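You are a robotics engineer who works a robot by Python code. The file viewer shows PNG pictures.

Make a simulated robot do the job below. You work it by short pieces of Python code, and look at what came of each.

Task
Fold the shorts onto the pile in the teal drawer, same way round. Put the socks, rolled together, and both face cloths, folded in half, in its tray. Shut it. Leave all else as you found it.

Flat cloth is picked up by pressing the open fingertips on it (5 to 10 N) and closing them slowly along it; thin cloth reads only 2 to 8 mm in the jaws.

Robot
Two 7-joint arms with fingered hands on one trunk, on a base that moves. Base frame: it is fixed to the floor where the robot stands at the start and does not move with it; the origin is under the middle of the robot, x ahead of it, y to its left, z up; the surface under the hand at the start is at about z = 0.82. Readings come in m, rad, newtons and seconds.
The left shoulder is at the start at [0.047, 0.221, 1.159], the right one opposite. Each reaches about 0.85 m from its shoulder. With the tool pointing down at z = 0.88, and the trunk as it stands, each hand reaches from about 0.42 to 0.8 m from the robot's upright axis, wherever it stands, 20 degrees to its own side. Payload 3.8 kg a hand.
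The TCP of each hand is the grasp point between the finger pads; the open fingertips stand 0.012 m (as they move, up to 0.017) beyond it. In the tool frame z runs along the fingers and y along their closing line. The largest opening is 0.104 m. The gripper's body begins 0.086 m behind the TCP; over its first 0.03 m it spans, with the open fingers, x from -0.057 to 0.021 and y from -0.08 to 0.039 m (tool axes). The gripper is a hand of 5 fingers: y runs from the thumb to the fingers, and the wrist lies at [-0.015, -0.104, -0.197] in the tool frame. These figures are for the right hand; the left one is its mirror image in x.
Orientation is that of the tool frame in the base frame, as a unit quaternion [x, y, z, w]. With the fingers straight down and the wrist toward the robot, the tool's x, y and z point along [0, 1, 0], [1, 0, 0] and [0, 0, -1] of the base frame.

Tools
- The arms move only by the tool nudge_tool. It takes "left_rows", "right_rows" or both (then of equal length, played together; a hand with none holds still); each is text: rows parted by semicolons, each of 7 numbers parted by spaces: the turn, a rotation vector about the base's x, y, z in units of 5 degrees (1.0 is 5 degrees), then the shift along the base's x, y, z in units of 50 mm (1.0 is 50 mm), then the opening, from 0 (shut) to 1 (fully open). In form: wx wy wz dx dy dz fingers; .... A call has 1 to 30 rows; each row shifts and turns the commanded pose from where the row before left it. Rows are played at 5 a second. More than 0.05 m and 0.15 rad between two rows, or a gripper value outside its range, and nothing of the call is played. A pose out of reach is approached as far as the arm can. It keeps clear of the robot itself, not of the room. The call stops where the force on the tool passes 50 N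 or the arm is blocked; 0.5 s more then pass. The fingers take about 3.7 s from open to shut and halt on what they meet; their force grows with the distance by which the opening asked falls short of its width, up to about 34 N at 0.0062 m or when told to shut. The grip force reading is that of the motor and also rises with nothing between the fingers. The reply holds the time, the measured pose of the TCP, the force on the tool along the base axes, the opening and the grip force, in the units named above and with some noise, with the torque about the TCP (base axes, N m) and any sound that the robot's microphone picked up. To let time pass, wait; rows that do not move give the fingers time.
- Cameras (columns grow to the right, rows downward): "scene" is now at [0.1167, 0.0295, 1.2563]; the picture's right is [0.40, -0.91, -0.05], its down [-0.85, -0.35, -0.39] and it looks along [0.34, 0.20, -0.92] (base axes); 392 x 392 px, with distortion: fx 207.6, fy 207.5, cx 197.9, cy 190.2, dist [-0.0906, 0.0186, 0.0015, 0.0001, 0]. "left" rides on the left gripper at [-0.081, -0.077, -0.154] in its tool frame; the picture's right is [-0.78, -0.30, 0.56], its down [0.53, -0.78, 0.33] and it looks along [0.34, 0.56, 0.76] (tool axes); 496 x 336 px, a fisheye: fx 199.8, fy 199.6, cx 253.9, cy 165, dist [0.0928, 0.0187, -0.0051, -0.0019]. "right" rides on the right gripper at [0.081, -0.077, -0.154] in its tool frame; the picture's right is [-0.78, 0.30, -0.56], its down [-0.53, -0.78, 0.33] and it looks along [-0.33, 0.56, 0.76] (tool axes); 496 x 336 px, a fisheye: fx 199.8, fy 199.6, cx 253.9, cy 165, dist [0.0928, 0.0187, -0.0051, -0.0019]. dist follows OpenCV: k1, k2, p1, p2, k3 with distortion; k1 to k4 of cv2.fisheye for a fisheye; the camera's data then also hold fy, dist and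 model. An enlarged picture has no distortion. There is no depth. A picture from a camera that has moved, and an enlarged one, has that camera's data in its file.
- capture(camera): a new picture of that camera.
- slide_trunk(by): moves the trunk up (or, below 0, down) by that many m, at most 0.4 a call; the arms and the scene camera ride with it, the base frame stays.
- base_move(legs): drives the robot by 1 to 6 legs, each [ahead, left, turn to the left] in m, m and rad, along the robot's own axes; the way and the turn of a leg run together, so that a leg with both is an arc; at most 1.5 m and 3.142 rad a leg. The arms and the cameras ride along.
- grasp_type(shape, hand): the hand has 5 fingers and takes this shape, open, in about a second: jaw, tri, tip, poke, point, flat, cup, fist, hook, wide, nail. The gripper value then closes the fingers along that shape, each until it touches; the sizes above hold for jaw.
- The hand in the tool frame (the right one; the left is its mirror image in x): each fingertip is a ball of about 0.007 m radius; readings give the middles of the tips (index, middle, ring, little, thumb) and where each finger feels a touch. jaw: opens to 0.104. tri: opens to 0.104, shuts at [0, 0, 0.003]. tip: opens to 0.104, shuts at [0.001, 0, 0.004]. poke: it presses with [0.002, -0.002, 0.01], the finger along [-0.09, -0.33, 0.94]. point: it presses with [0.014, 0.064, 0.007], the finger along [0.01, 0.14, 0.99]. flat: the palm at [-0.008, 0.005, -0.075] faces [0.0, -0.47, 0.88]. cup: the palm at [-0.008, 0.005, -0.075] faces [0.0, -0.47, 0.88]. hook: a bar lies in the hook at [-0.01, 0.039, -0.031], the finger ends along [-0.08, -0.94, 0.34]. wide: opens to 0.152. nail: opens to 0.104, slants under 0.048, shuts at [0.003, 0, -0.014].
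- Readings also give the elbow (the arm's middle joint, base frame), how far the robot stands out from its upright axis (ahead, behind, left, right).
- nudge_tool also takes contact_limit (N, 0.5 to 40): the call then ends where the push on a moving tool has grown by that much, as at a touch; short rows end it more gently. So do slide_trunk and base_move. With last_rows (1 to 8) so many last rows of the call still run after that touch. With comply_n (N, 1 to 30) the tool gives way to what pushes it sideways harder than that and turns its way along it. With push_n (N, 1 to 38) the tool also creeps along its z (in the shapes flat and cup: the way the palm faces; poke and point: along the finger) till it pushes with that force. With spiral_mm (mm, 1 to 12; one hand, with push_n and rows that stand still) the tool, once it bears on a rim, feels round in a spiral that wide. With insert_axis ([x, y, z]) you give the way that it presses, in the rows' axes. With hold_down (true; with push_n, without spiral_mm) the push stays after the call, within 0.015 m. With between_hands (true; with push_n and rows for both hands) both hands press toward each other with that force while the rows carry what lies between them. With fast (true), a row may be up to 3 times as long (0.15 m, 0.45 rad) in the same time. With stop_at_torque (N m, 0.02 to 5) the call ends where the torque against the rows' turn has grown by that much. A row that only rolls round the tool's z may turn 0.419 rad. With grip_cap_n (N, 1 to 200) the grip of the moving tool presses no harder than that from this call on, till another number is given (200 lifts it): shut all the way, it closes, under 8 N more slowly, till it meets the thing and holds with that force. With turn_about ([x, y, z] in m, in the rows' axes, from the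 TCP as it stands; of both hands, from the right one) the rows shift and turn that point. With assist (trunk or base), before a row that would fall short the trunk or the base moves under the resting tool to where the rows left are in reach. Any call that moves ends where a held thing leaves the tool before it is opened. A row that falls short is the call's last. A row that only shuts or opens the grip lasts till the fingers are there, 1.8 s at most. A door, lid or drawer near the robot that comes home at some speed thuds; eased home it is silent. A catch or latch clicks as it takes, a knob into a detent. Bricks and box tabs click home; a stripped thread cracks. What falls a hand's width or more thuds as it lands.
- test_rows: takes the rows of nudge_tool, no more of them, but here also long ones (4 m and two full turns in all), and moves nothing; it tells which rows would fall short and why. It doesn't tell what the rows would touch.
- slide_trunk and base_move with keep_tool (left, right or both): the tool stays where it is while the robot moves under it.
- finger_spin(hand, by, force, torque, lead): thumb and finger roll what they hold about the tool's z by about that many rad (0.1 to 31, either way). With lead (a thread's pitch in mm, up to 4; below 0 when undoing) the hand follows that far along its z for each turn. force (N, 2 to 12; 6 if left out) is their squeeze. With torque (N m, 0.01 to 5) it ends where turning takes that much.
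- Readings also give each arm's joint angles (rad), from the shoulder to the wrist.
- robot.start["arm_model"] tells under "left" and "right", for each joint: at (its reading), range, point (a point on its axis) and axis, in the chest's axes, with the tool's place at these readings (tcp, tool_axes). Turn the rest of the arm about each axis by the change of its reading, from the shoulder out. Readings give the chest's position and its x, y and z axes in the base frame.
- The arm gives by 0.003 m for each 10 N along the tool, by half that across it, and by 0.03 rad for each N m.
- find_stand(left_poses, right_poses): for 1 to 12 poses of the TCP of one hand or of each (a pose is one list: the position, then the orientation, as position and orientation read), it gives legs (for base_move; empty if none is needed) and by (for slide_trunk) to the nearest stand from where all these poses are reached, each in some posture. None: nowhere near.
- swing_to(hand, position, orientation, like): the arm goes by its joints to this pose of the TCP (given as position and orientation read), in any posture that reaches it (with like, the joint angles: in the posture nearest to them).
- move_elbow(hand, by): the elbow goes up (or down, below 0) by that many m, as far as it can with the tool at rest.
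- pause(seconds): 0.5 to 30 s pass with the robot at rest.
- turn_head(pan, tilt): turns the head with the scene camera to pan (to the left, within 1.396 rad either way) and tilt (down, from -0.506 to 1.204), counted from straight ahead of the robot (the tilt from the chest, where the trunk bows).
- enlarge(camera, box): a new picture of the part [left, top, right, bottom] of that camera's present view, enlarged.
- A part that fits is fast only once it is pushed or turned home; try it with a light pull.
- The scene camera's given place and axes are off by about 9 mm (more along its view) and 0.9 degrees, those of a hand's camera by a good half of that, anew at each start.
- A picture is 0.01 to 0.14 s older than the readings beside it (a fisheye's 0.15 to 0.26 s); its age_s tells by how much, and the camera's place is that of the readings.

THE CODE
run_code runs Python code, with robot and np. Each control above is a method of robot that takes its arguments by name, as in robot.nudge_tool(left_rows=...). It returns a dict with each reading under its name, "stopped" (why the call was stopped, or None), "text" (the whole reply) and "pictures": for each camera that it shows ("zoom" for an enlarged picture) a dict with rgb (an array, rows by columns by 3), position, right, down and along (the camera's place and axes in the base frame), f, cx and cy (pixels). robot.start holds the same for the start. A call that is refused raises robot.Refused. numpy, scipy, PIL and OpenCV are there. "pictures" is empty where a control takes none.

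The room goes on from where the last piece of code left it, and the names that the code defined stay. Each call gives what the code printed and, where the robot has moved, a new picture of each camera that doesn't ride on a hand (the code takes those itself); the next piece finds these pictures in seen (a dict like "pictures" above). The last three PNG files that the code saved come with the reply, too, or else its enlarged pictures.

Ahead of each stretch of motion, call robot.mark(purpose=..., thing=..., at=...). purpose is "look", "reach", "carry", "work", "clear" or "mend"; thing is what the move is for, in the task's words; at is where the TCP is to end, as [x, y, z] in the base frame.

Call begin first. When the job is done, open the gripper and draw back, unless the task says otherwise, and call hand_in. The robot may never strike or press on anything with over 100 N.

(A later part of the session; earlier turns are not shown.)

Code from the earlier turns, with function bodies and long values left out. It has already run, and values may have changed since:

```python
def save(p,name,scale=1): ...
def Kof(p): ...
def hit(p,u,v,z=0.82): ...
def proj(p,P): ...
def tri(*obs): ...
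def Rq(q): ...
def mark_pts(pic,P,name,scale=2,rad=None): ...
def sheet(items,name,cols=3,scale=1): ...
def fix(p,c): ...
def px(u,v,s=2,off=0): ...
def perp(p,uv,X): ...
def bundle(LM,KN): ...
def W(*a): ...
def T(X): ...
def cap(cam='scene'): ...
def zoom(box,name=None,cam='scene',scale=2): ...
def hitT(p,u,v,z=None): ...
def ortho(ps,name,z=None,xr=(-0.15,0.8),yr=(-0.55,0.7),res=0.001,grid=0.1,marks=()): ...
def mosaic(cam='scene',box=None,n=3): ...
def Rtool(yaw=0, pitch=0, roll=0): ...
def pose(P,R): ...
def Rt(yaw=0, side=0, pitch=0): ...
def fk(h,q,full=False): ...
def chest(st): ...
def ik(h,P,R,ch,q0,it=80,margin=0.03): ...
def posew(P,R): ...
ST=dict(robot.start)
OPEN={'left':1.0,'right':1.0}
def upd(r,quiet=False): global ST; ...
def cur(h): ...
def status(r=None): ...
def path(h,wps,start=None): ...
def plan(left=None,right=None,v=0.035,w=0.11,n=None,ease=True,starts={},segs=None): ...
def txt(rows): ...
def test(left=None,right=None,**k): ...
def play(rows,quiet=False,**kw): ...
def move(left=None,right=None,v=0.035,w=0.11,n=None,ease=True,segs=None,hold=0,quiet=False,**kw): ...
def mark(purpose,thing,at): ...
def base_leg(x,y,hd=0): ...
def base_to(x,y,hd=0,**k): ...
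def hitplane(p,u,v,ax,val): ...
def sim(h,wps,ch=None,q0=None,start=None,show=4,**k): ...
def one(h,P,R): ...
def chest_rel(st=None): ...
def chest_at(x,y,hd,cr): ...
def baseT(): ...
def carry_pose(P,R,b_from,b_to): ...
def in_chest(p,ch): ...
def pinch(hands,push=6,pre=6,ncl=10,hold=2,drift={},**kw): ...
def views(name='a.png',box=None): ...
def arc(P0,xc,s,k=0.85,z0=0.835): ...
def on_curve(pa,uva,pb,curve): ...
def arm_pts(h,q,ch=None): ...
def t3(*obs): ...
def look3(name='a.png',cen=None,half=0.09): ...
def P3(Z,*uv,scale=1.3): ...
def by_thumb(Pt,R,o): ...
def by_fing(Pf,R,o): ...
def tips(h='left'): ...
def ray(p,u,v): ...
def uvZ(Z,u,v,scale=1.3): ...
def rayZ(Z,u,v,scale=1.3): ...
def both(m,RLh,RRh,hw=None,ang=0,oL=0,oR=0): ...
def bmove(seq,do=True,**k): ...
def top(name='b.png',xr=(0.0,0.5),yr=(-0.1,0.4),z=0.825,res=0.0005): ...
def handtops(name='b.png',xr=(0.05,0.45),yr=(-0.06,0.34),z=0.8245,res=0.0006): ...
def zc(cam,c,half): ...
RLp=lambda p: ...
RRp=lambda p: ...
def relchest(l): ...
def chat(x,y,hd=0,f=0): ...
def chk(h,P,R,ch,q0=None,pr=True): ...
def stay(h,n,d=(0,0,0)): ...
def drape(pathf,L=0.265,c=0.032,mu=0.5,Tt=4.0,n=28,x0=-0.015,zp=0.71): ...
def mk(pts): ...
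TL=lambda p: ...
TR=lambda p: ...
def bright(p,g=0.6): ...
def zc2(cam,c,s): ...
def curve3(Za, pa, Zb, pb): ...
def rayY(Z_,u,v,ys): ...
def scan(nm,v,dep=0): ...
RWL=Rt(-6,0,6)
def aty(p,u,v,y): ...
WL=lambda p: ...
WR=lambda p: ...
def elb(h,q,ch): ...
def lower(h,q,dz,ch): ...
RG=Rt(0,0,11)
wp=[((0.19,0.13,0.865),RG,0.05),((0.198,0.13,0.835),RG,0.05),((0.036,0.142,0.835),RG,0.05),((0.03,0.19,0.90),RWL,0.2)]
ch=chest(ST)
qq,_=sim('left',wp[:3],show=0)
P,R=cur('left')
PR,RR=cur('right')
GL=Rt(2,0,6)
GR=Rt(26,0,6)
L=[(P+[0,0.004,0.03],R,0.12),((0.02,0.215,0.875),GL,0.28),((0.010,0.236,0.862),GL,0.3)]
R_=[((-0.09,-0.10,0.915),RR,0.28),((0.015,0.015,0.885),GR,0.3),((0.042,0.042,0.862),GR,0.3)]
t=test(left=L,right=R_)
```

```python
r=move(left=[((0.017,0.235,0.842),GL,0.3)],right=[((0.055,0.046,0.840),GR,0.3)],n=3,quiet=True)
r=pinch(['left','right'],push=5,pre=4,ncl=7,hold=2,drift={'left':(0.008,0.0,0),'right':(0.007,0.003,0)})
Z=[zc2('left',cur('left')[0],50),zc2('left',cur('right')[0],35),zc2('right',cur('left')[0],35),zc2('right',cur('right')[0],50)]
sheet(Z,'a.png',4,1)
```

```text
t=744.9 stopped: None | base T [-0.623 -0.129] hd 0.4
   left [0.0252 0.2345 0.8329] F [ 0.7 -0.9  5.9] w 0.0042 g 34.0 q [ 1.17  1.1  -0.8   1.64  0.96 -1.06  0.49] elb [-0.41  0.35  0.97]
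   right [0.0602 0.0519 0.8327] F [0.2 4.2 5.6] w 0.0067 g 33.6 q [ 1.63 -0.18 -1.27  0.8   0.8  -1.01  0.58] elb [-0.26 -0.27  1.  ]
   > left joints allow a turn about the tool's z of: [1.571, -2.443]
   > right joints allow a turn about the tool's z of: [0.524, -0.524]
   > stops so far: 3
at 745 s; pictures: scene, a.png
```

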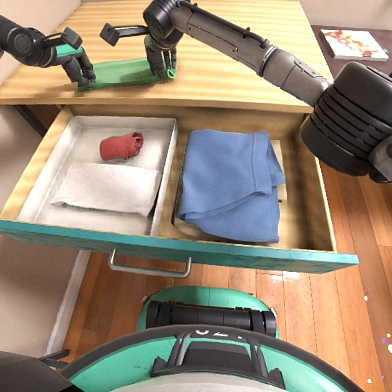

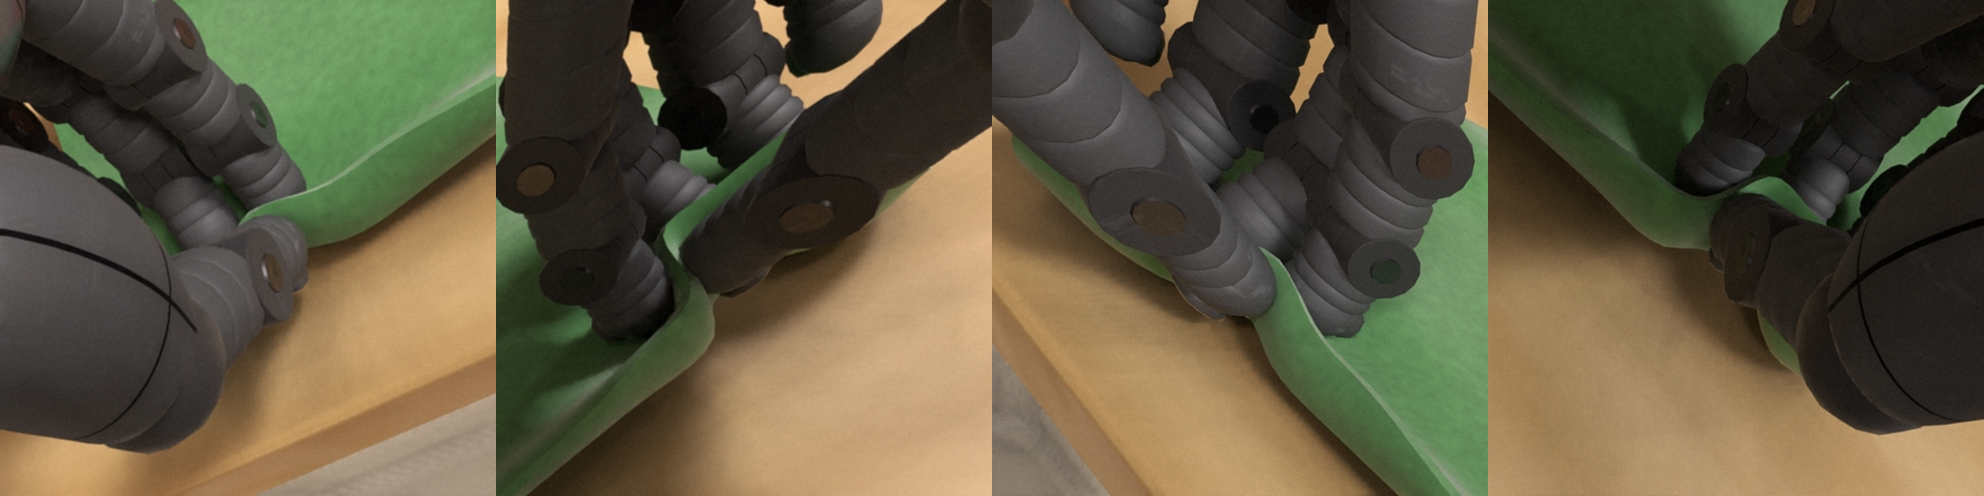

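```python
HW=0.094
mark('carry','green face cloth',(-0.252,0.266,0.71))
r=bmove([both((0.035,0.146,0.862),Rt(0,0,6),Rt(23,0,6),ang=8),both((0.0,0.152,0.89),Rt(-6,0,8),Rt(17,0,8),ang=1)],v=0.02,quiet=True)
r=upd(robot.slide_trunk(by=0.10))
print(T(ST['chest position']))
PL,_=cur('left'); PR,_=cur('right'); m=(PL+PR)/2
Z=[zc2('scene',m+[0,0,-0.07],60),zc2('scene',PR+[0,-0.04,-0.08],28),zc2('left',m+[0,0,-0.07],110),zc2('right',m+[0,0,-0.07],110)]
sheet(Z,'a.png',4,1)
```

```text
6 rows: every row is in reach
left fingertips at the last pose, as now bent (base frame): [[0.312, 0.411, 0.883], [0.31, 0.428, 0.885], [0.305, 0.444, 0.887], [0.304, 0.46, 0.899], [0.296, 0.415, 0.886]]
right fingertips at the last pose, as now bent (base frame): [[0.336, 0.238, 0.884], [0.344, 0.222, 0.885], [0.344, 0.205, 0.887], [0.349, 0.192, 0.899], [0.328, 0.226, 0.888]]
t=748.4 stopped: None | base T [-0.6231 -0.129 ] hd 0.4
   left [-0.0001  0.2458  0.9834] F [ 0.2 -3.  -0.4] w 0.0006 g 33.4 q [ 0.93  0.96 -0.47  1.55  1.   -1.18  0.16] elb [-0.43  0.33  1.05]
   right [0.0043 0.0557 0.9835] F [ 1.   4.  -0.1] w 0.0034 g 34.2 q [ 1.35 -0.26 -0.94  0.94  0.36 -1.28  0.68] elb [-0.31 -0.25  1.08]
   > stops so far: 3
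[-0.6163 -0.1278  1.1648]
at 748 s; pictures: scene, a.png
```

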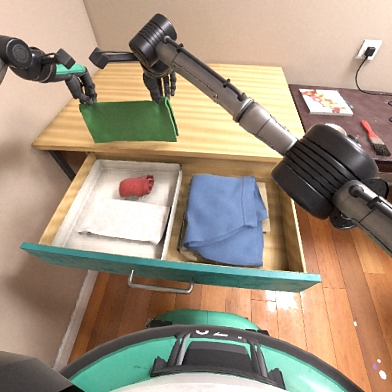

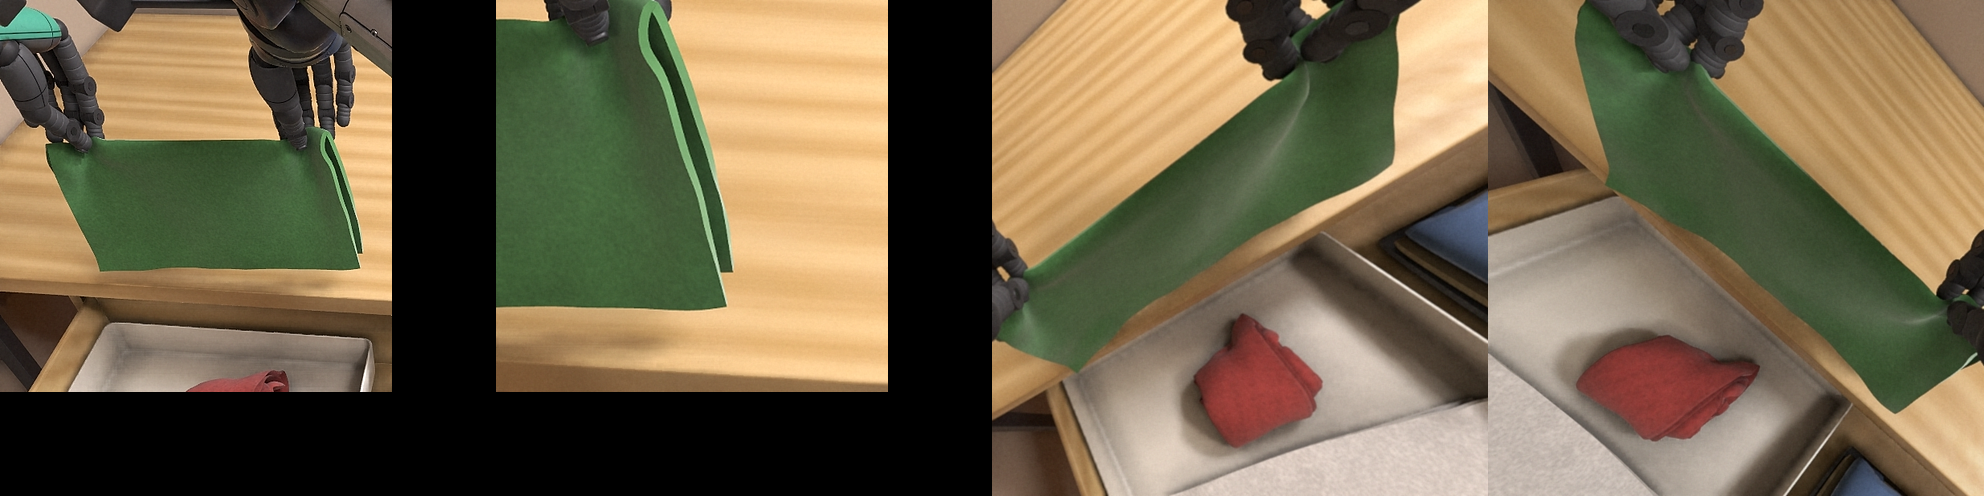

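```python
HW=0.0925; ym=0.172
seq1=[both((-0.07,0.162,0.945),WL(10),WR(10)),both((-0.118,ym,0.885),WL(12),WR(12)),both((-0.122,ym,0.845),WL(14),WR(14))]
seq2=[both((-0.128,ym,0.815),WL(15),WR(15)),both((-0.163,ym,0.800),WL(15),WR(15)),both((-0.208,ym,0.757),WL(11),WR(11)),both((-0.252,ym,0.712),WL(4),WR(4))]
ch=chest(ST); qL=ST['left_joint angles']
for dz in(0,0.04,0.07):
    q1=lower('left',qL,dz,ch) if dz else qL; print(dz,np.round(q1,2),elb('left',q1,ch))
    q,e=sim('left',[s[0] for s in seq1+seq2],q0=q1,show=3)
```

```text
0 [ 0.93  0.96 -0.47  1.55  1.   -1.18  0.16] [-0.434   0.3263  1.0549]
0 [-0.0001  0.2458  0.9834] e 0.000 [ 0.93  0.96 -0.47  1.55  1.   -1.18  0.15] elb [-0.43  0.33  1.05]
3 [-0.0725  0.2549  0.9429] e 0.000 [ 0.48  1.28 -0.3   1.84  1.16 -0.9   0.23] elb [-0.52  0.37  1.08]
6 [-0.1206  0.2645  0.859 ] e 0.000 [ 0.03  1.61 -0.32  1.94  0.93 -0.34  0.64] elb [-0.55  0.39  1.16]
9 [-0.1769  0.2645  0.7894] e 0.000 [ 0.07  1.67 -0.66  1.99 -0.15 -0.23  1.69] elb [-0.56  0.39  1.17]
12 [-0.2428  0.2645  0.7217] e 0.000 [ 0.02  1.63 -0.77  1.98 -0.2  -0.26  1.68] elb [-0.56  0.39  1.16]
13 [-0.252   0.2645  0.712 ] e 0.000 [-0.    1.62 -0.77  1.98 -0.16 -0.26  1.63] elb [-0.56  0.39  1.15]
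0.04 [ 0.83  0.76 -0.2   1.55  0.83 -1.33  0.03] [-0.4201  0.2926  1.0137]
0 [-0.0001  0.2458  0.9834] e 0.000 [ 0.83  0.76 -0.2   1.55  0.83 -1.33  0.03] elb [-0.42  0.29  1.01]
3 [-0.0725  0.2549  0.9429] e 0.000 [ 0.38  0.9   0.05  1.84  0.95 -1.2   0.03] elb [-0.51  0.32  0.99]
6 [-0.1206  0.2645  0.859 ] e 0.000 [-0.04  0.81  0.25  1.94  0.92 -0.95 -0.08] elb [-0.59  0.31  0.96]
9 [-0.1769  0.2645  0.7894] e 0.000 [-0.32  0.7   0.34  1.99  0.92 -0.77 -0.2 ] elb [-0.65  0.29  0.95]
12 [-0.2428  0.2645  0.7217] e 0.000 [-0.48  0.65  0.33  1.98  0.88 -0.76 -0.24] elb [-0.69  0.28  0.96]
13 [-0.252   0.2645  0.712 ] e 0.000 [-0.49  0.65  0.33  1.98  0.87 -0.76 -0.24] elb [-0.69  0.28  0.96]
0.07 [ 0.8   0.56  0.01  1.55  0.64 -1.45 -0.11] [-0.4024  0.2493  0.9844]
0 [-0.0001  0.2458  0.9834] e 0.000 [ 0.8   0.56  0.01  1.55  0.64 -1.45 -0.11] elb [-0.4   0.25  0.98]
3 [-0.0725  0.2549  0.9429] e 0.000 [ 0.43  0.59  0.22  1.84  0.75 -1.41 -0.16] elb [-0.48  0.26  0.94]
6 [-0.1206  0.2645  0.859 ] e 0.000 [ 0.09  0.48  0.37  1.94  0.78 -1.19 -0.31] elb [-0.56  0.24  0.91]
9 [-0.1769  0.2645  0.7894] e 0.000 [-0.17  0.38  0.45  1.99  0.84 -1.01 -0.46] elb [-0.63  0.21  0.9 ]
12 [-0.2428  0.2645  0.7217] e 0.000 [-0.33  0.33  0.45  1.98  0.81 -0.99 -0.51] elb [-0.68  0.2   0.9 ]
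13 [-0.252   0.2645  0.712 ] e 0.000 [-0.34  0.33  0.45  1.98  0.8  -0.99 -0.51] elb [-0.68  0.2   0.91]
at 748 s; pictures: none, as the robot has not moved
```

```python
r=upd(robot.move_elbow(hand='left',by=-0.028),True)
q,e=sim('left',[s[0] for s in seq1+seq2],show=3)
r=bmove(seq1,v=0.028)
q,e=sim('left',[s[0] for s in seq2],show=3,v=0.02)
Z=look3('a.png',np.array([-0.125,0.17,0.76]),0.16)
```

```text
0 [-0.0005  0.2455  0.986 ] e 0.000 [ 0.86  0.84 -0.29  1.55  0.9  -1.27  0.09] elb [-0.43  0.31  1.03]
3 [-0.072   0.2548  0.9433] e 0.000 [ 0.38  1.04 -0.05  1.83  1.03 -1.09  0.11] elb [-0.52  0.34  1.02]
6 [-0.1206  0.2645  0.8595] e 0.000 [-0.11  0.99  0.2   1.94  0.98 -0.82  0.05] elb [-0.59  0.34  1.  ]
9 [-0.1767  0.2645  0.7896] e 0.000 [-0.4   0.87  0.29  1.98  0.93 -0.64 -0.05] elb [-0.65  0.32  0.99]
12 [-0.2427  0.2645  0.7217] e 0.000 [-0.55  0.82  0.28  1.98  0.88 -0.63 -0.08] elb [-0.68  0.31  0.99]
13 [-0.252   0.2645  0.712 ] e 0.000 [-0.56  0.82  0.27  1.97  0.87 -0.64 -0.08] elb [-0.68  0.31  0.99]
9 rows: every row is in reach
left fingertips at the last pose, as now bent (base frame): [[0.19, 0.416, 0.843], [0.186, 0.433, 0.843], [0.18, 0.449, 0.845], [0.18, 0.465, 0.858], [0.175, 0.42, 0.844]]
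right fingertips at the last pose, as now bent (base frame): [[0.208, 0.249, 0.844], [0.216, 0.232, 0.844], [0.212, 0.213, 0.847], [0.215, 0.199, 0.859], [0.2, 0.237, 0.847]]
t=754.1 stopped: None | base T [-0.623 -0.129] hd 0.4
   left [-0.1229  0.2656  0.8448] F [-0.2 -1.  -0.5] w 0.0003 g 34.8 q [-0.12  0.93  0.2   1.93  0.95 -0.81  0.  ] elb [-0.59  0.33  0.99]
   right [-0.1212  0.0794  0.8459] F [1.7 1.9 0.2] w 0.0031 g 34.1 q [ 1.25 -0.09 -1.56  1.39  0.24 -1.33  1.4 ] elb [-0.32 -0.29  1.03]
   > left joints allow a turn about the tool's z of: [3.142, -2.618]
   > right joints allow a turn about the tool's z of: [0.698, -2.094]
   > stops so far: 3
0 [-0.1229  0.2656  0.8448] e 0.000 [-0.11  0.93  0.2   1.92  0.95 -0.81  0.  ] elb [-0.59  0.33  0.99]
3 [-0.1386  0.2645  0.8085] e 0.000 [-0.21  0.87  0.21  1.91  0.93 -0.7  -0.05] elb [-0.62  0.32  0.98]
6 [-0.1863  0.2645  0.7801] e 0.000 [-0.41  0.82  0.31  1.99  0.93 -0.66 -0.09] elb [-0.66  0.31  0.98]
9 [-0.2244  0.2645  0.7406] e 0.000 [-0.5   0.79  0.3   1.99  0.9  -0.65 -0.11] elb [-0.68  0.31  0.98]
12 [-0.252   0.2645  0.712 ] e 0.000 [-0.55  0.78  0.28  1.97  0.87 -0.67 -0.11] elb [-0.68  0.3   0.98]
at 754 s; pictures: scene, a.png
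```

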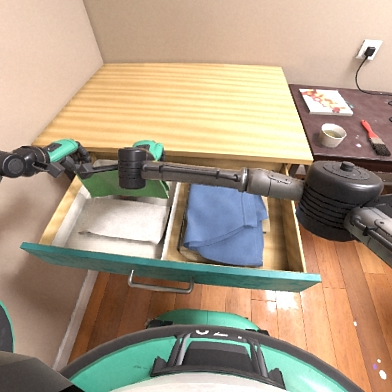

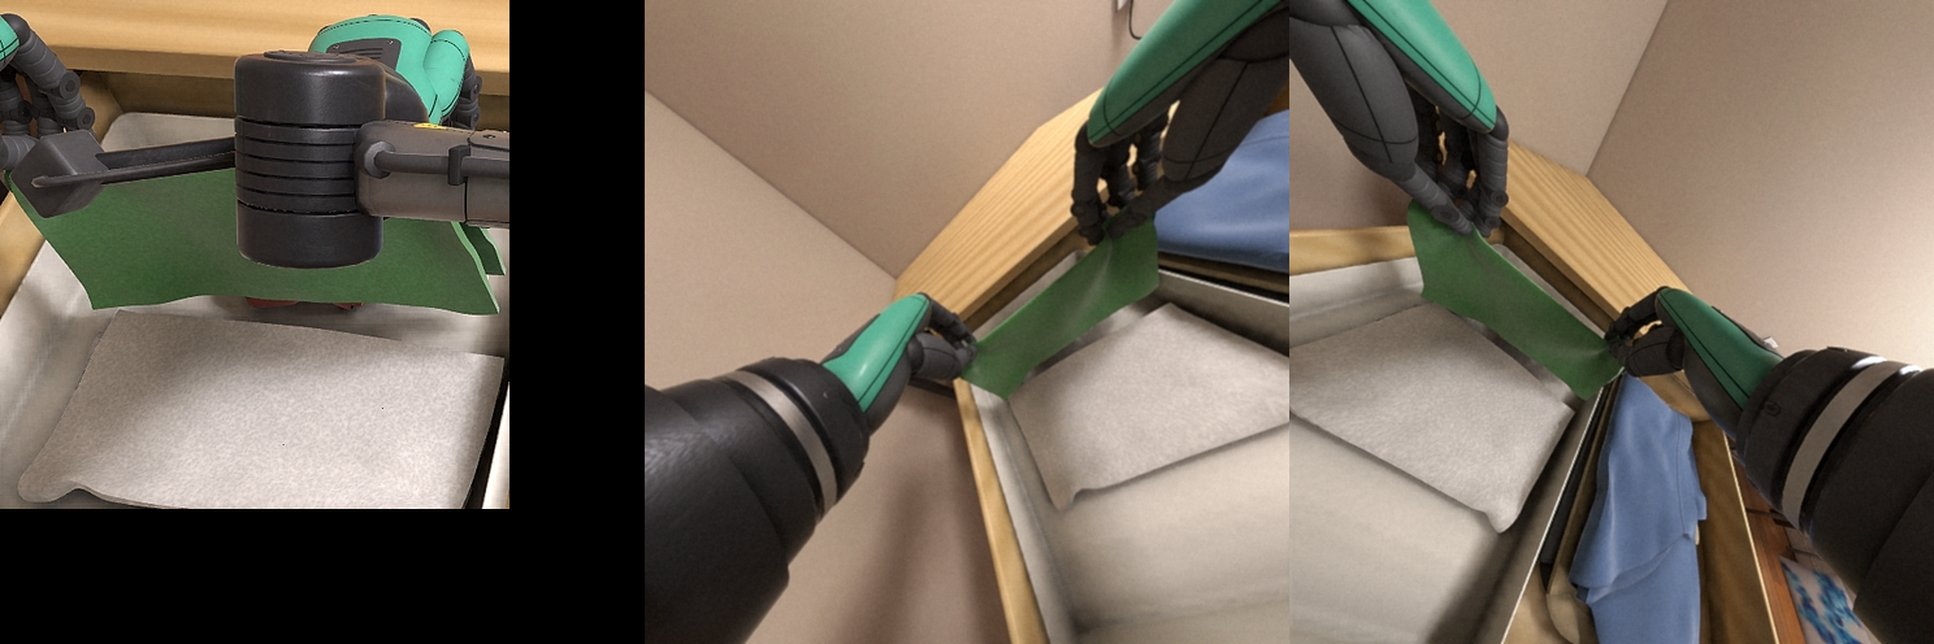

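```python
seq2=[both((-0.138,ym,0.819),WL(15),WR(15)),both((-0.171,ym,0.802),WL(15),WR(15)),both((-0.212,ym,0.76),WL(11),WR(11)),both((-0.252,ym,0.714),WL(4),WR(4))]
r=bmove(seq2,v=0.02)
Z=look3('a.png',np.array([-0.19,0.17,0.69]),0.17)
handtops('b.png',xr=(-0.35,0.03),yr=(-0.02,0.36),z=0.69)
```

```text
11 rows: every row is in reach
left fingertips at the last pose, as now bent (base frame): [[0.061, 0.4, 0.711], [0.057, 0.417, 0.711], [0.052, 0.433, 0.714], [0.054, 0.449, 0.727], [0.046, 0.405, 0.713]]
right fingertips at the last pose, as now bent (base frame): [[0.077, 0.234, 0.71], [0.085, 0.218, 0.71], [0.082, 0.198, 0.714], [0.088, 0.185, 0.726], [0.07, 0.222, 0.715]]
t=757.5 stopped: None | base T [-0.623 -0.129] hd 0.4
   left [-0.2517  0.2638  0.7149] F [ 0.2 -1.3  0. ] w 0.0000 g 34.1 q [-0.55  0.77  0.3   1.98  0.88 -0.67 -0.13] elb [-0.69  0.3   0.98]
   right [-0.2528  0.0787  0.7148] F [1.4 1.3 0.3] w 0.0031 g 34.0 q [ 0.86 -0.1  -1.6   1.42  0.02 -1.39  1.45] elb [-0.39 -0.29  0.95]
   > left joints allow a turn about the tool's z of: [3.316, -1.396]
   > right joints allow a turn about the tool's z of: [0.349, -1.396]
   > stops so far: 3
at 757 s; pictures: scene, a.png, b.png
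```

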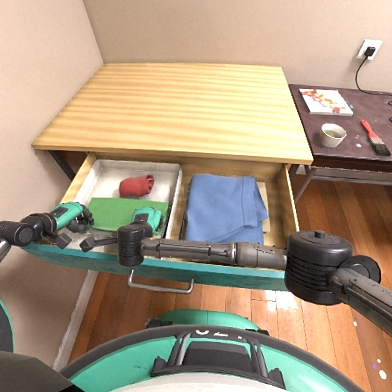

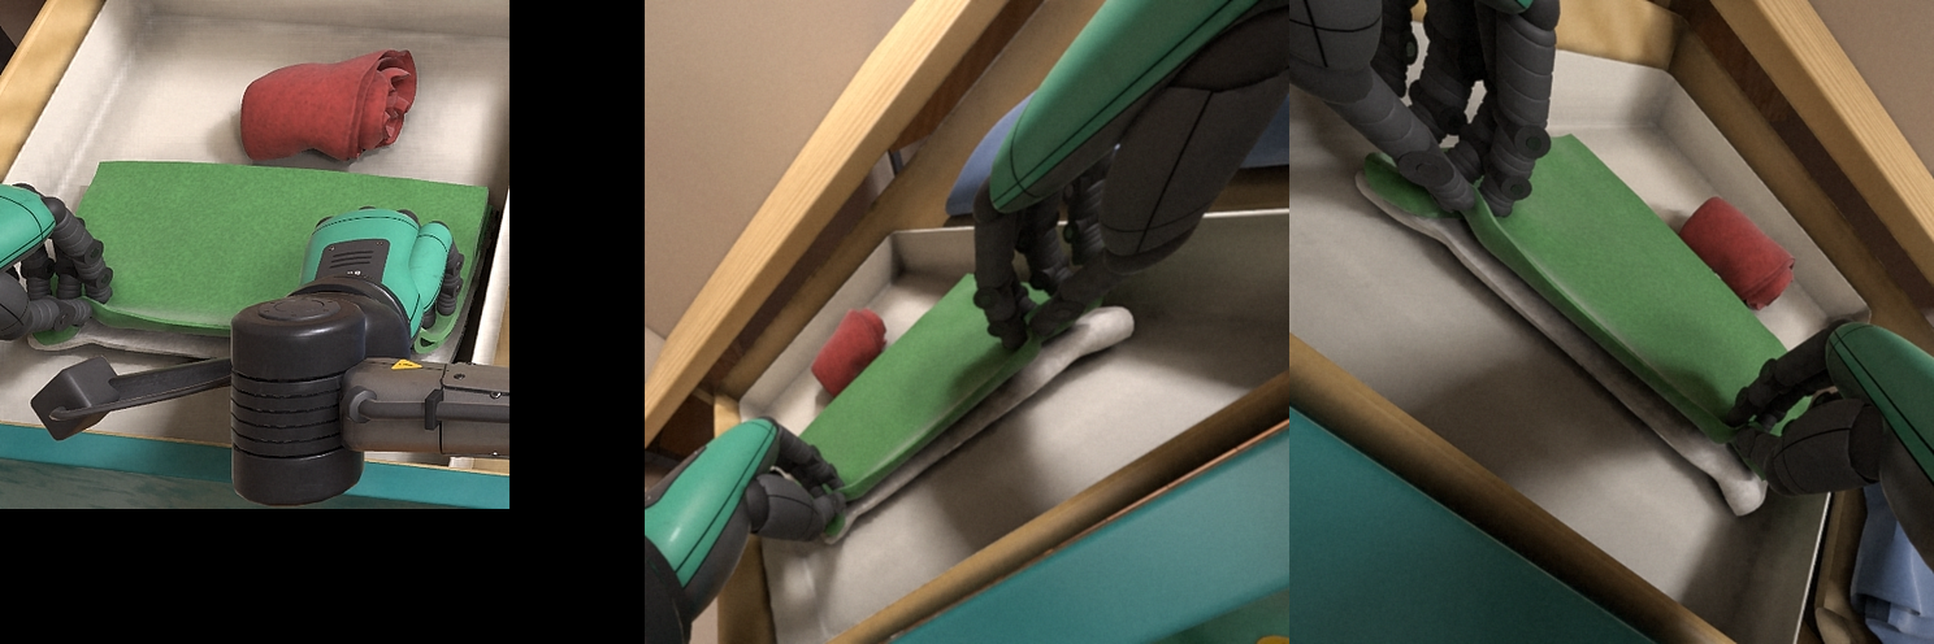

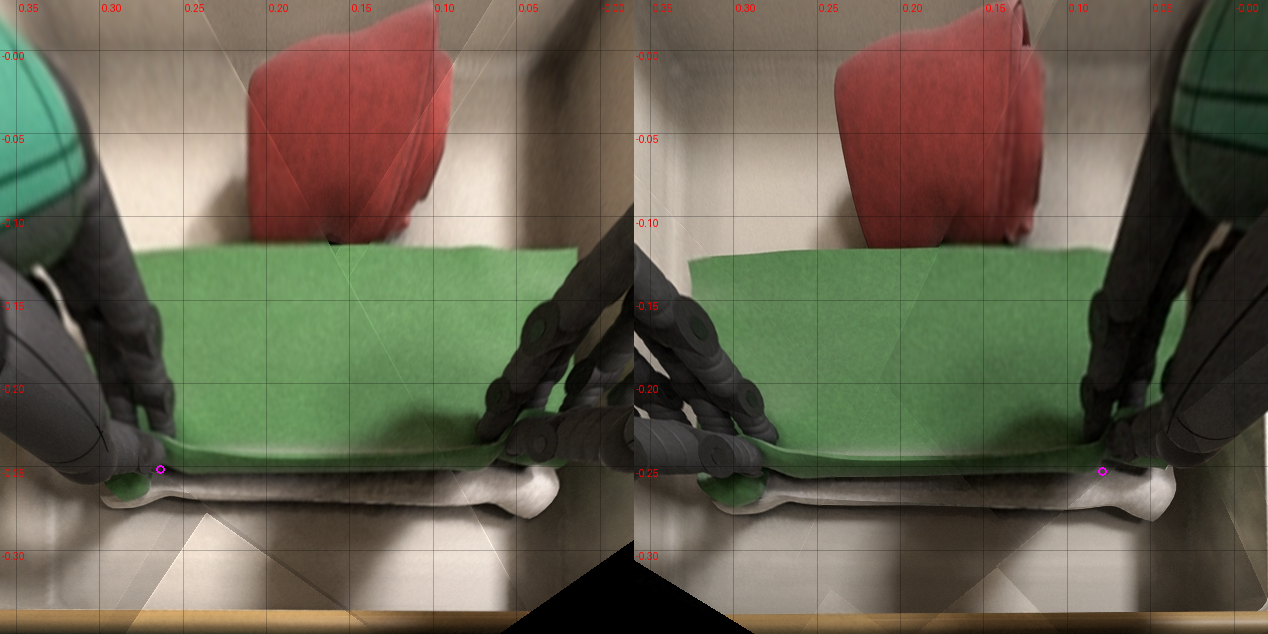

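```python
import inspect
print(status())
```

```text
t=757.5 stopped: None | base T [-0.623 -0.129] hd 0.4
   left [-0.2517  0.2638  0.7149] F [ 0.2 -1.3  0. ] w 0.0000 g 34.1 q [-0.55  0.77  0.3   1.98  0.88 -0.67 -0.13] elb [-0.69  0.3   0.98]
   right [-0.2528  0.0787  0.7148] F [1.4 1.3 0.3] w 0.0031 g 34.0 q [ 0.86 -0.1  -1.6   1.42  0.02 -1.39  1.45] elb [-0.39 -0.29  0.95]
   > left joints allow a turn about the tool's z of: [3.316, -1.396]
   > right joints allow a turn about the tool's z of: [0.349, -1.396]
   > stops so far: 3
None
at 757 s; pictures: none, as the robot has not moved
```

```python
from PIL import Image
ims=[]
for c in ('scene','left','right'):
    p=robot.capture(camera=c)['pictures'][c]
    im=Image.fromarray(np.asarray(p['rgb']).astype(np.uint8)); im=im.resize((im.width*2,im.height*2),Image.BICUBIC); im.save(c+'.png')
```

```text
at 757 s; pictures: scene.png, left.png, right.png
```

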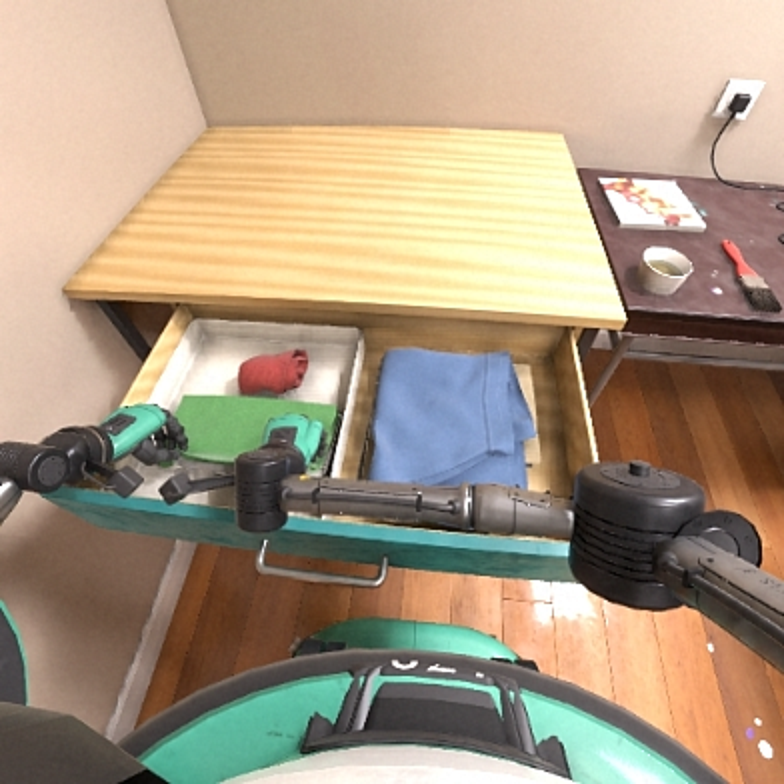

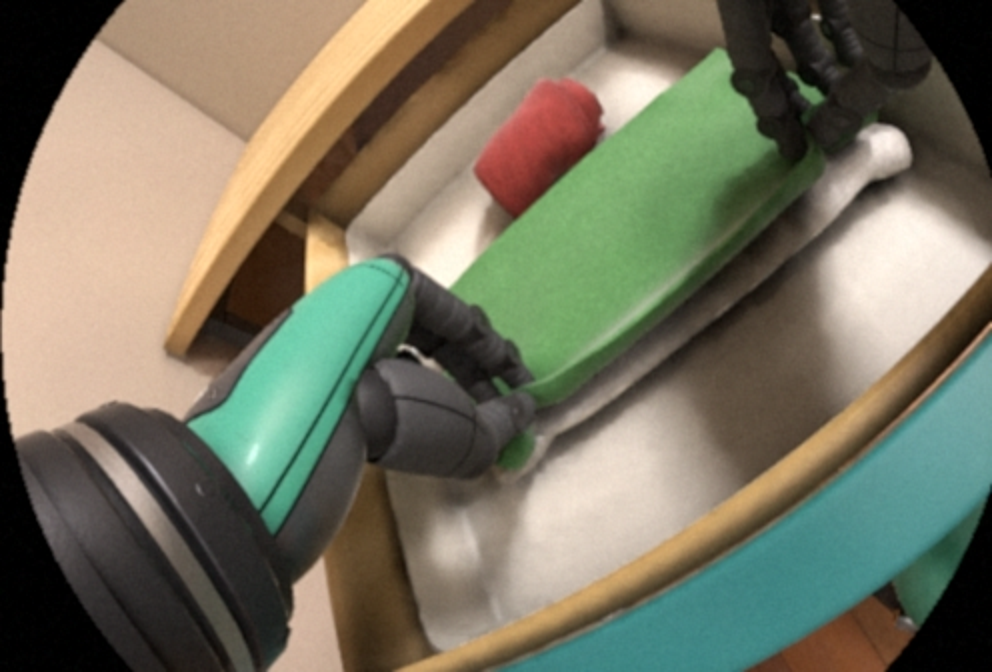

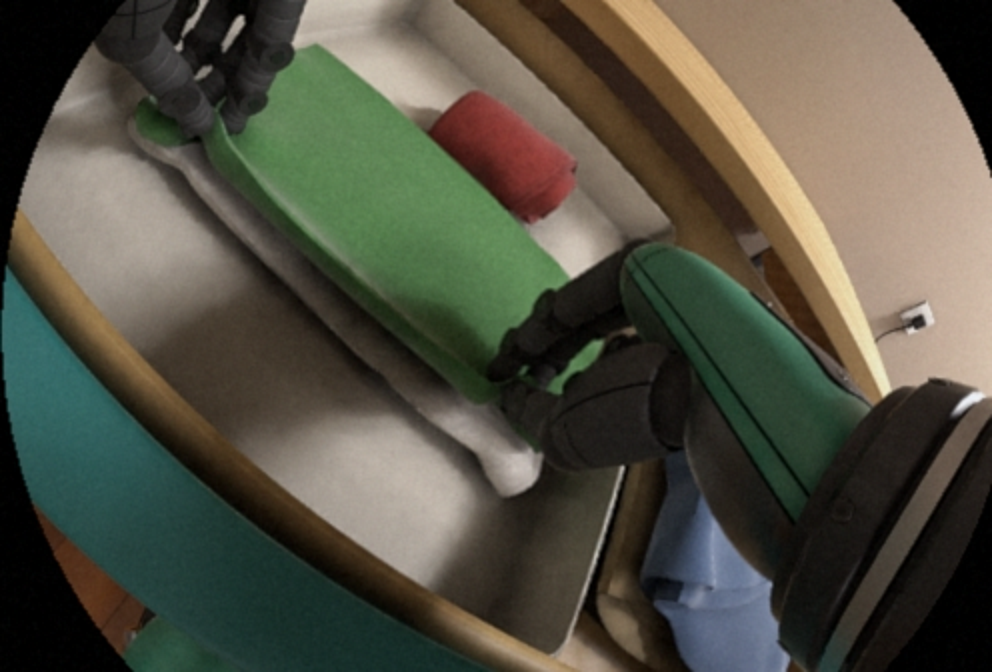

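```python
PL,RL=cur('left'); PR,RR=cur('right'); print(PL,PR,OPEN)
```

```text
[-0.2517  0.2638  0.7149] [-0.2528  0.0787  0.7148] {'left': 0.0, 'right': 0.0}
at 757 s; pictures: none, as the robot has not moved
```

```python
RL=Rt(-9,0,4); RR=Rt(12,0,4)
L=[(PL+[0,0,0.001],RL,0.3),(PL+[0,0,0.04],RL,0.32),(PL+[0.0,-0.005,0.075],RL,0.33)]
R_=[(PR+[0,0,0.001],RR,0.3),(PR+[0,0,0.04],RR,0.32),(PR+[0.0,-0.005,0.075],RR,0.33)]
t=test(left=L,right=R_,segs=[5.5,3,2])
sim('left',L,segs=[5.5,3,2]); sim('right',R_,segs=[5.5,3,2])
if 'every row' in t['text']:
    mark('clear','green face cloth',L[-1][0])
    r=move(left=L,right=R_,segs=[5.5,3,2])
    for c in ('left','right'):
        p=robot.capture(camera=c)['pictures'][c]
        im=Image.fromarray(np.asarray(p['rgb']).astype(np.uint8)); im=im.resize((im.width*2,im.height*2),Image.BICUBIC); im.save(c+'.png')
```

```text
12 rows: every row is in reach
left fingertips at the last pose, as now bent (base frame): [[0.061, 0.395, 0.786], [0.058, 0.412, 0.786], [0.052, 0.428, 0.789], [0.054, 0.443, 0.802], [0.047, 0.399, 0.789]]
right fingertips at the last pose, as now bent (base frame): [[0.078, 0.229, 0.785], [0.086, 0.212, 0.785], [0.082, 0.193, 0.79], [0.088, 0.18, 0.802], [0.071, 0.217, 0.79]]
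0 [-0.2517  0.2638  0.7149] e 0.000 [-0.55  0.77  0.29  1.98  0.88 -0.67 -0.13] elb [-0.69  0.3   0.98]
4 [-0.2517  0.2638  0.7153] e 0.000 [-0.54  0.77  0.29  1.98  0.87 -0.68 -0.12] elb [-0.69  0.3   0.98]
8 [-0.2517  0.2638  0.7358] e 0.000 [-0.57  0.78  0.35  2.04  0.89 -0.72 -0.1 ] elb [-0.69  0.31  0.99]
12 [-0.2517  0.2588  0.7899] e 0.000 [-0.62  0.8   0.48  2.17  0.92 -0.85 -0.03] elb [-0.69  0.31  1.  ]
0 [-0.2528  0.0787  0.7148] e 0.000 [ 0.86 -0.1  -1.6   1.42  0.02 -1.38  1.45] elb [-0.39 -0.29  0.95]
4 [-0.2528  0.0787  0.7152] e 0.000 [ 0.86 -0.11 -1.6   1.42  0.02 -1.39  1.45] elb [-0.39 -0.29  0.95]
8 [-0.2528  0.0787  0.7357] e 0.000 [ 0.88 -0.1  -1.58  1.47  0.04 -1.44  1.43] elb [-0.38 -0.29  0.95]
12 [-0.2528  0.0737  0.7898] e 0.000 [ 0.93 -0.08 -1.52  1.61  0.1  -1.56  1.38] elb [-0.37 -0.29  0.96]
t=760.8 stopped: None | base T [-0.623 -0.129] hd 0.4
   left [-0.252   0.2594  0.7896] F [-0.1  0.3 -0.3] w 0.0342 g 0.2 q [-0.62  0.8   0.48  2.17  0.93 -0.85 -0.04] elb [-0.69  0.31  1.  ]
   right [-0.2522  0.0741  0.7892] F [1.6 0.7 0.4] w 0.0328 g 0.1 q [ 0.93 -0.08 -1.52  1.61  0.09 -1.56  1.38] elb [-0.37 -0.29  0.96]
   > left joints allow a turn about the tool's z of: [3.316, -2.443]
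   > right joints allow a turn about the tool's z of: [0.524, -2.618]
   > stops so far: 3
at 761 s; pictures: scene, left.png, right.png
```

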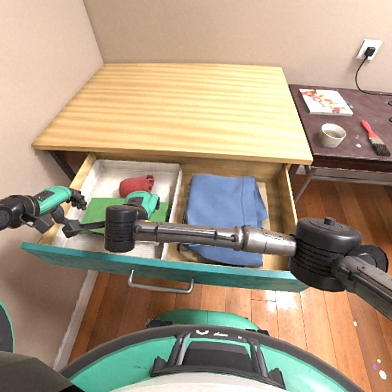

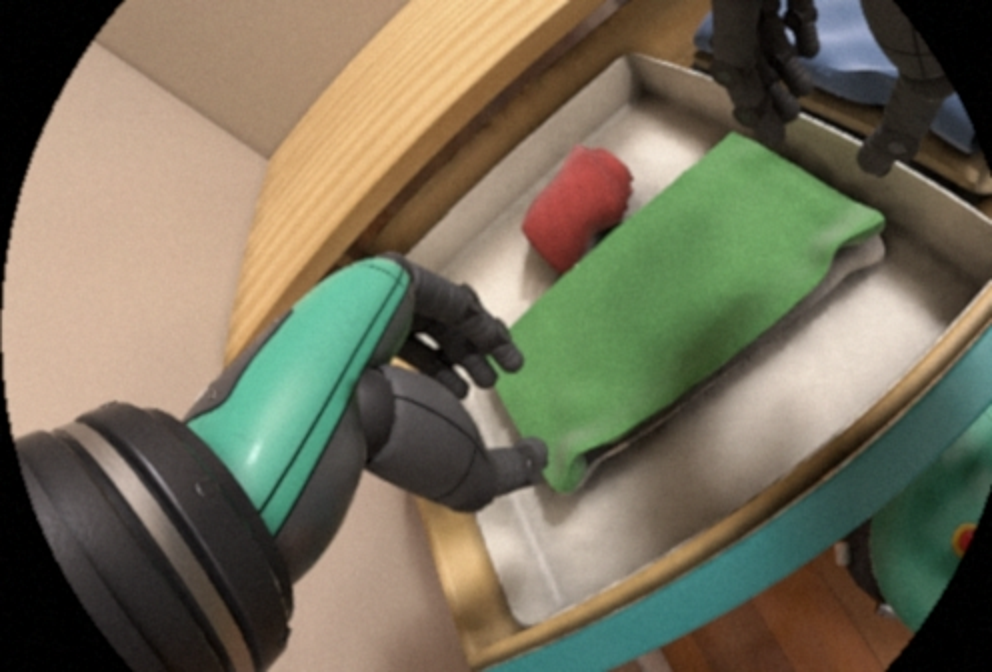

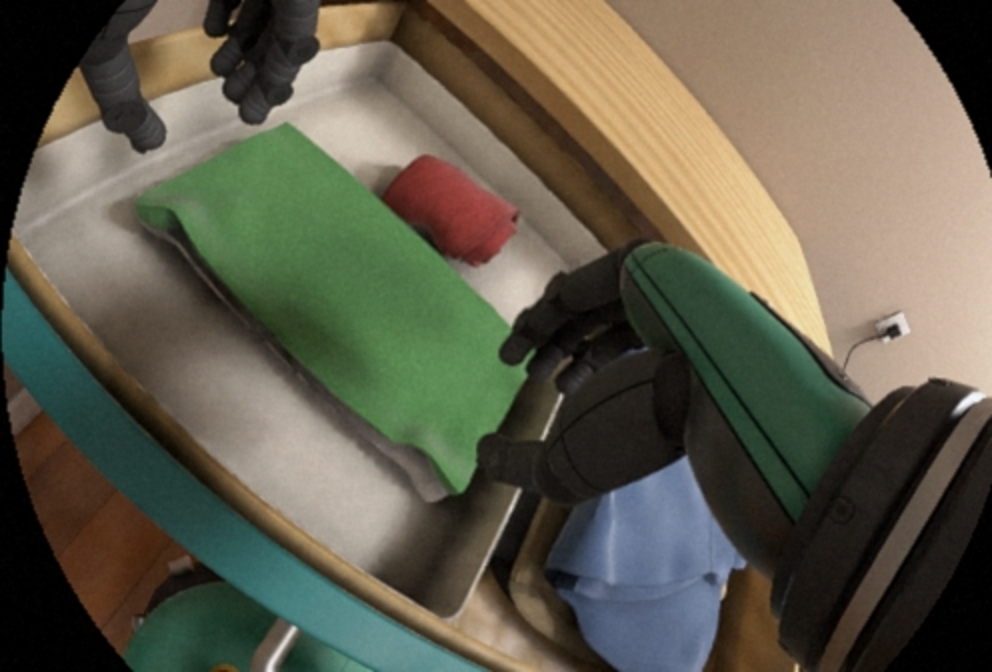

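```python
a=robot.enlarge(camera='left',box=[230,50,460,270])['pictures']['zoom']
b=robot.enlarge(camera='right',box=[55,45,285,265])['pictures']['zoom']
c=robot.enlarge(camera='scene',box=[50,140,300,290])['pictures']['zoom']
for n_,p in (('a.png',a),('b.png',b),('c.png',c)):
    Image.fromarray(np.asarray(p['rgb']).astype(np.uint8)).save(n_)
```

```text
at 761 s; pictures: a.png, b.png, c.png
```

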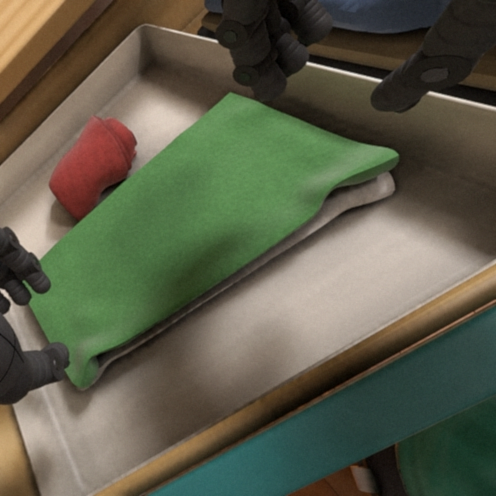

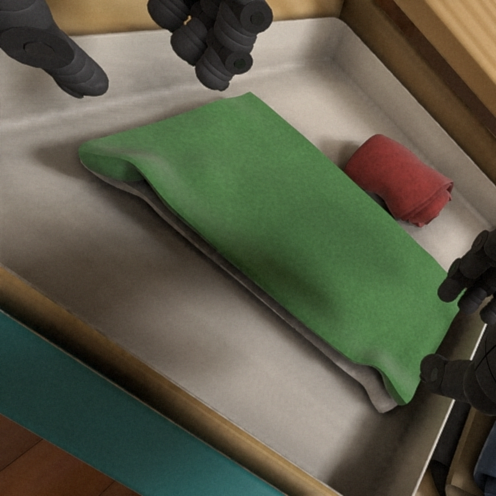

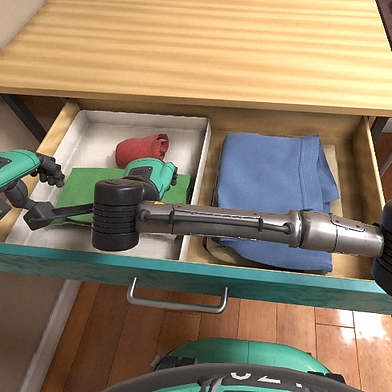

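```python
print(ST['robot x, y, heading'], [k for k in ST.keys()])
ch0=chest(ST); print(T(ch0[0]), T(chat(-0.623,-0.129,0.4,0)[0]))
LA=[((-0.245,0.245,0.85),Rt(-7,0,18),0.33),((-0.225,0.19,0.885),Rt(-3,0,45),0.33)]
RA=[((-0.245,0.03,0.86),Rt(12,0,10),0.33),((-0.22,-0.27,0.92),Rt(10,0,30),0.33)]
qL,_=sim('left',LA,show=3); qR,_=sim('right',RA,show=3)
t=test(left=LA,right=RA)
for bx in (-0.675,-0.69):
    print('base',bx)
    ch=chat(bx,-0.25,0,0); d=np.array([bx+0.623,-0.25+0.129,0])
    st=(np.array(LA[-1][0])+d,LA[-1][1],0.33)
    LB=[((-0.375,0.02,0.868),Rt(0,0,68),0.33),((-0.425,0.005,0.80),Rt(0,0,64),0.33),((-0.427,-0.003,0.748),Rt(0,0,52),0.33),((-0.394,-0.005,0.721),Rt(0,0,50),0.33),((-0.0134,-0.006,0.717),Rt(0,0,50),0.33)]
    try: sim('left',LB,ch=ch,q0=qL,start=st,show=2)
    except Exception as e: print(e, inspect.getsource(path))
```

```text
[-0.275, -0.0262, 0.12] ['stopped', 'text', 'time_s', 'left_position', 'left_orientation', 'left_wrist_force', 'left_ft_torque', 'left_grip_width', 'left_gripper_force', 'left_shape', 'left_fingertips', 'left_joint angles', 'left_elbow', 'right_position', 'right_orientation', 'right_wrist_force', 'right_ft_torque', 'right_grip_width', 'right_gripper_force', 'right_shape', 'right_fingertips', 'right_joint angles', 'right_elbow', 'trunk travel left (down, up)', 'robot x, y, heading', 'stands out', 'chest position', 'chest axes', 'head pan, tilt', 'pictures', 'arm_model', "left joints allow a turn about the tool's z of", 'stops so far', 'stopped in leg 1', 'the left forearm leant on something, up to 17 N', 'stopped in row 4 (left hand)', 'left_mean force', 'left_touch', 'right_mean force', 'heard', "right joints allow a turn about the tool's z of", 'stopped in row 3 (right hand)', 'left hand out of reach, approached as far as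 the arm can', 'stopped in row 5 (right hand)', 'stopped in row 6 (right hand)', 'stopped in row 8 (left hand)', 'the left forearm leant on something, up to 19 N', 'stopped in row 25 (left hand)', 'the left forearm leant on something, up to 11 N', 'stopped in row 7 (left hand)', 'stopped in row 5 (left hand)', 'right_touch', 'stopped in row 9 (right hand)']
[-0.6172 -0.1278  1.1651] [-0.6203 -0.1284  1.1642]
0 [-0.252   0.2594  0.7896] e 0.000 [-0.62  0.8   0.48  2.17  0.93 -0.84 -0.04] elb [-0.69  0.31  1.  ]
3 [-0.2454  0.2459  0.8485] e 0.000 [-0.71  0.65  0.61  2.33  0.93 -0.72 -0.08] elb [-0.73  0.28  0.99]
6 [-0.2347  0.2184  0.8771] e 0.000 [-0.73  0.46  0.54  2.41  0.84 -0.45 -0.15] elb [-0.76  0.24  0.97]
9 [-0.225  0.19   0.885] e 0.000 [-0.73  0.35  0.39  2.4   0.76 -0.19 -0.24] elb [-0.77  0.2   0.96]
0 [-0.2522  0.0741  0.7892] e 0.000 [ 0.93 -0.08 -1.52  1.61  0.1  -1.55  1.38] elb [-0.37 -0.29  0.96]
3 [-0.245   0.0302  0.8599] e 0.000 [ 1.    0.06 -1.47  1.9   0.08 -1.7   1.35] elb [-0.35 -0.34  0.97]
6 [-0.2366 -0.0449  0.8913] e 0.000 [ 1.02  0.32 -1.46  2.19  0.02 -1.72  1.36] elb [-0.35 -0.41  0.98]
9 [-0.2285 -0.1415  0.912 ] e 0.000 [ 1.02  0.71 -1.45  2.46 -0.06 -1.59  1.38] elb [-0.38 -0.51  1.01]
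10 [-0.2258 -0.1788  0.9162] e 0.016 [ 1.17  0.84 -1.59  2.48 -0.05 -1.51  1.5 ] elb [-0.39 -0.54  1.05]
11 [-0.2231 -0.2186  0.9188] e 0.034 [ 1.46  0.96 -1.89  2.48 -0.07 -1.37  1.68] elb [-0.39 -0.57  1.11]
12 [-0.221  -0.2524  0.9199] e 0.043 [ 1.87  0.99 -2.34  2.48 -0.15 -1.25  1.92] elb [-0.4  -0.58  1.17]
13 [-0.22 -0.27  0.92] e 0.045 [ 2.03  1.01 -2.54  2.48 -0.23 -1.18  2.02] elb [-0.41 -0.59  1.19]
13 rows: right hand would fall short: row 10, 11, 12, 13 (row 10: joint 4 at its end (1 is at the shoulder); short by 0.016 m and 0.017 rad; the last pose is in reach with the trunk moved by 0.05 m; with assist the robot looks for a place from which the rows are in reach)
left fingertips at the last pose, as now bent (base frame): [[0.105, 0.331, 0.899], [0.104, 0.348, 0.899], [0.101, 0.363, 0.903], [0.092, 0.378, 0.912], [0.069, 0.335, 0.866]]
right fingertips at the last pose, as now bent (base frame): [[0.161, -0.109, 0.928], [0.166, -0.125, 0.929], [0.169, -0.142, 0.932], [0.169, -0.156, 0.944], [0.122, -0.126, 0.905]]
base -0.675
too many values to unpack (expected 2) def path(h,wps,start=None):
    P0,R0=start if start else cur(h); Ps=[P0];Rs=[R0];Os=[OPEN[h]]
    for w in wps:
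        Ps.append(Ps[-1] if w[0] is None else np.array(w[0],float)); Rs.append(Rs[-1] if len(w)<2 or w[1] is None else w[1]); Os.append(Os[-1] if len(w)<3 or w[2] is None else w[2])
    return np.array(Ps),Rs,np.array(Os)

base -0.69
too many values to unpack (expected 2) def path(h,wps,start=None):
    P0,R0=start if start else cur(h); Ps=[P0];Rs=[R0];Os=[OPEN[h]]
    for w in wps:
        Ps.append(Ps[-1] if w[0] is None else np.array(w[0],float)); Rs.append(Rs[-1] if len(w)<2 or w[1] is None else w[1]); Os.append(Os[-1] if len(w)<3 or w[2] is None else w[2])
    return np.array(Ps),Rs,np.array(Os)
at 761 s; pictures: scene
```

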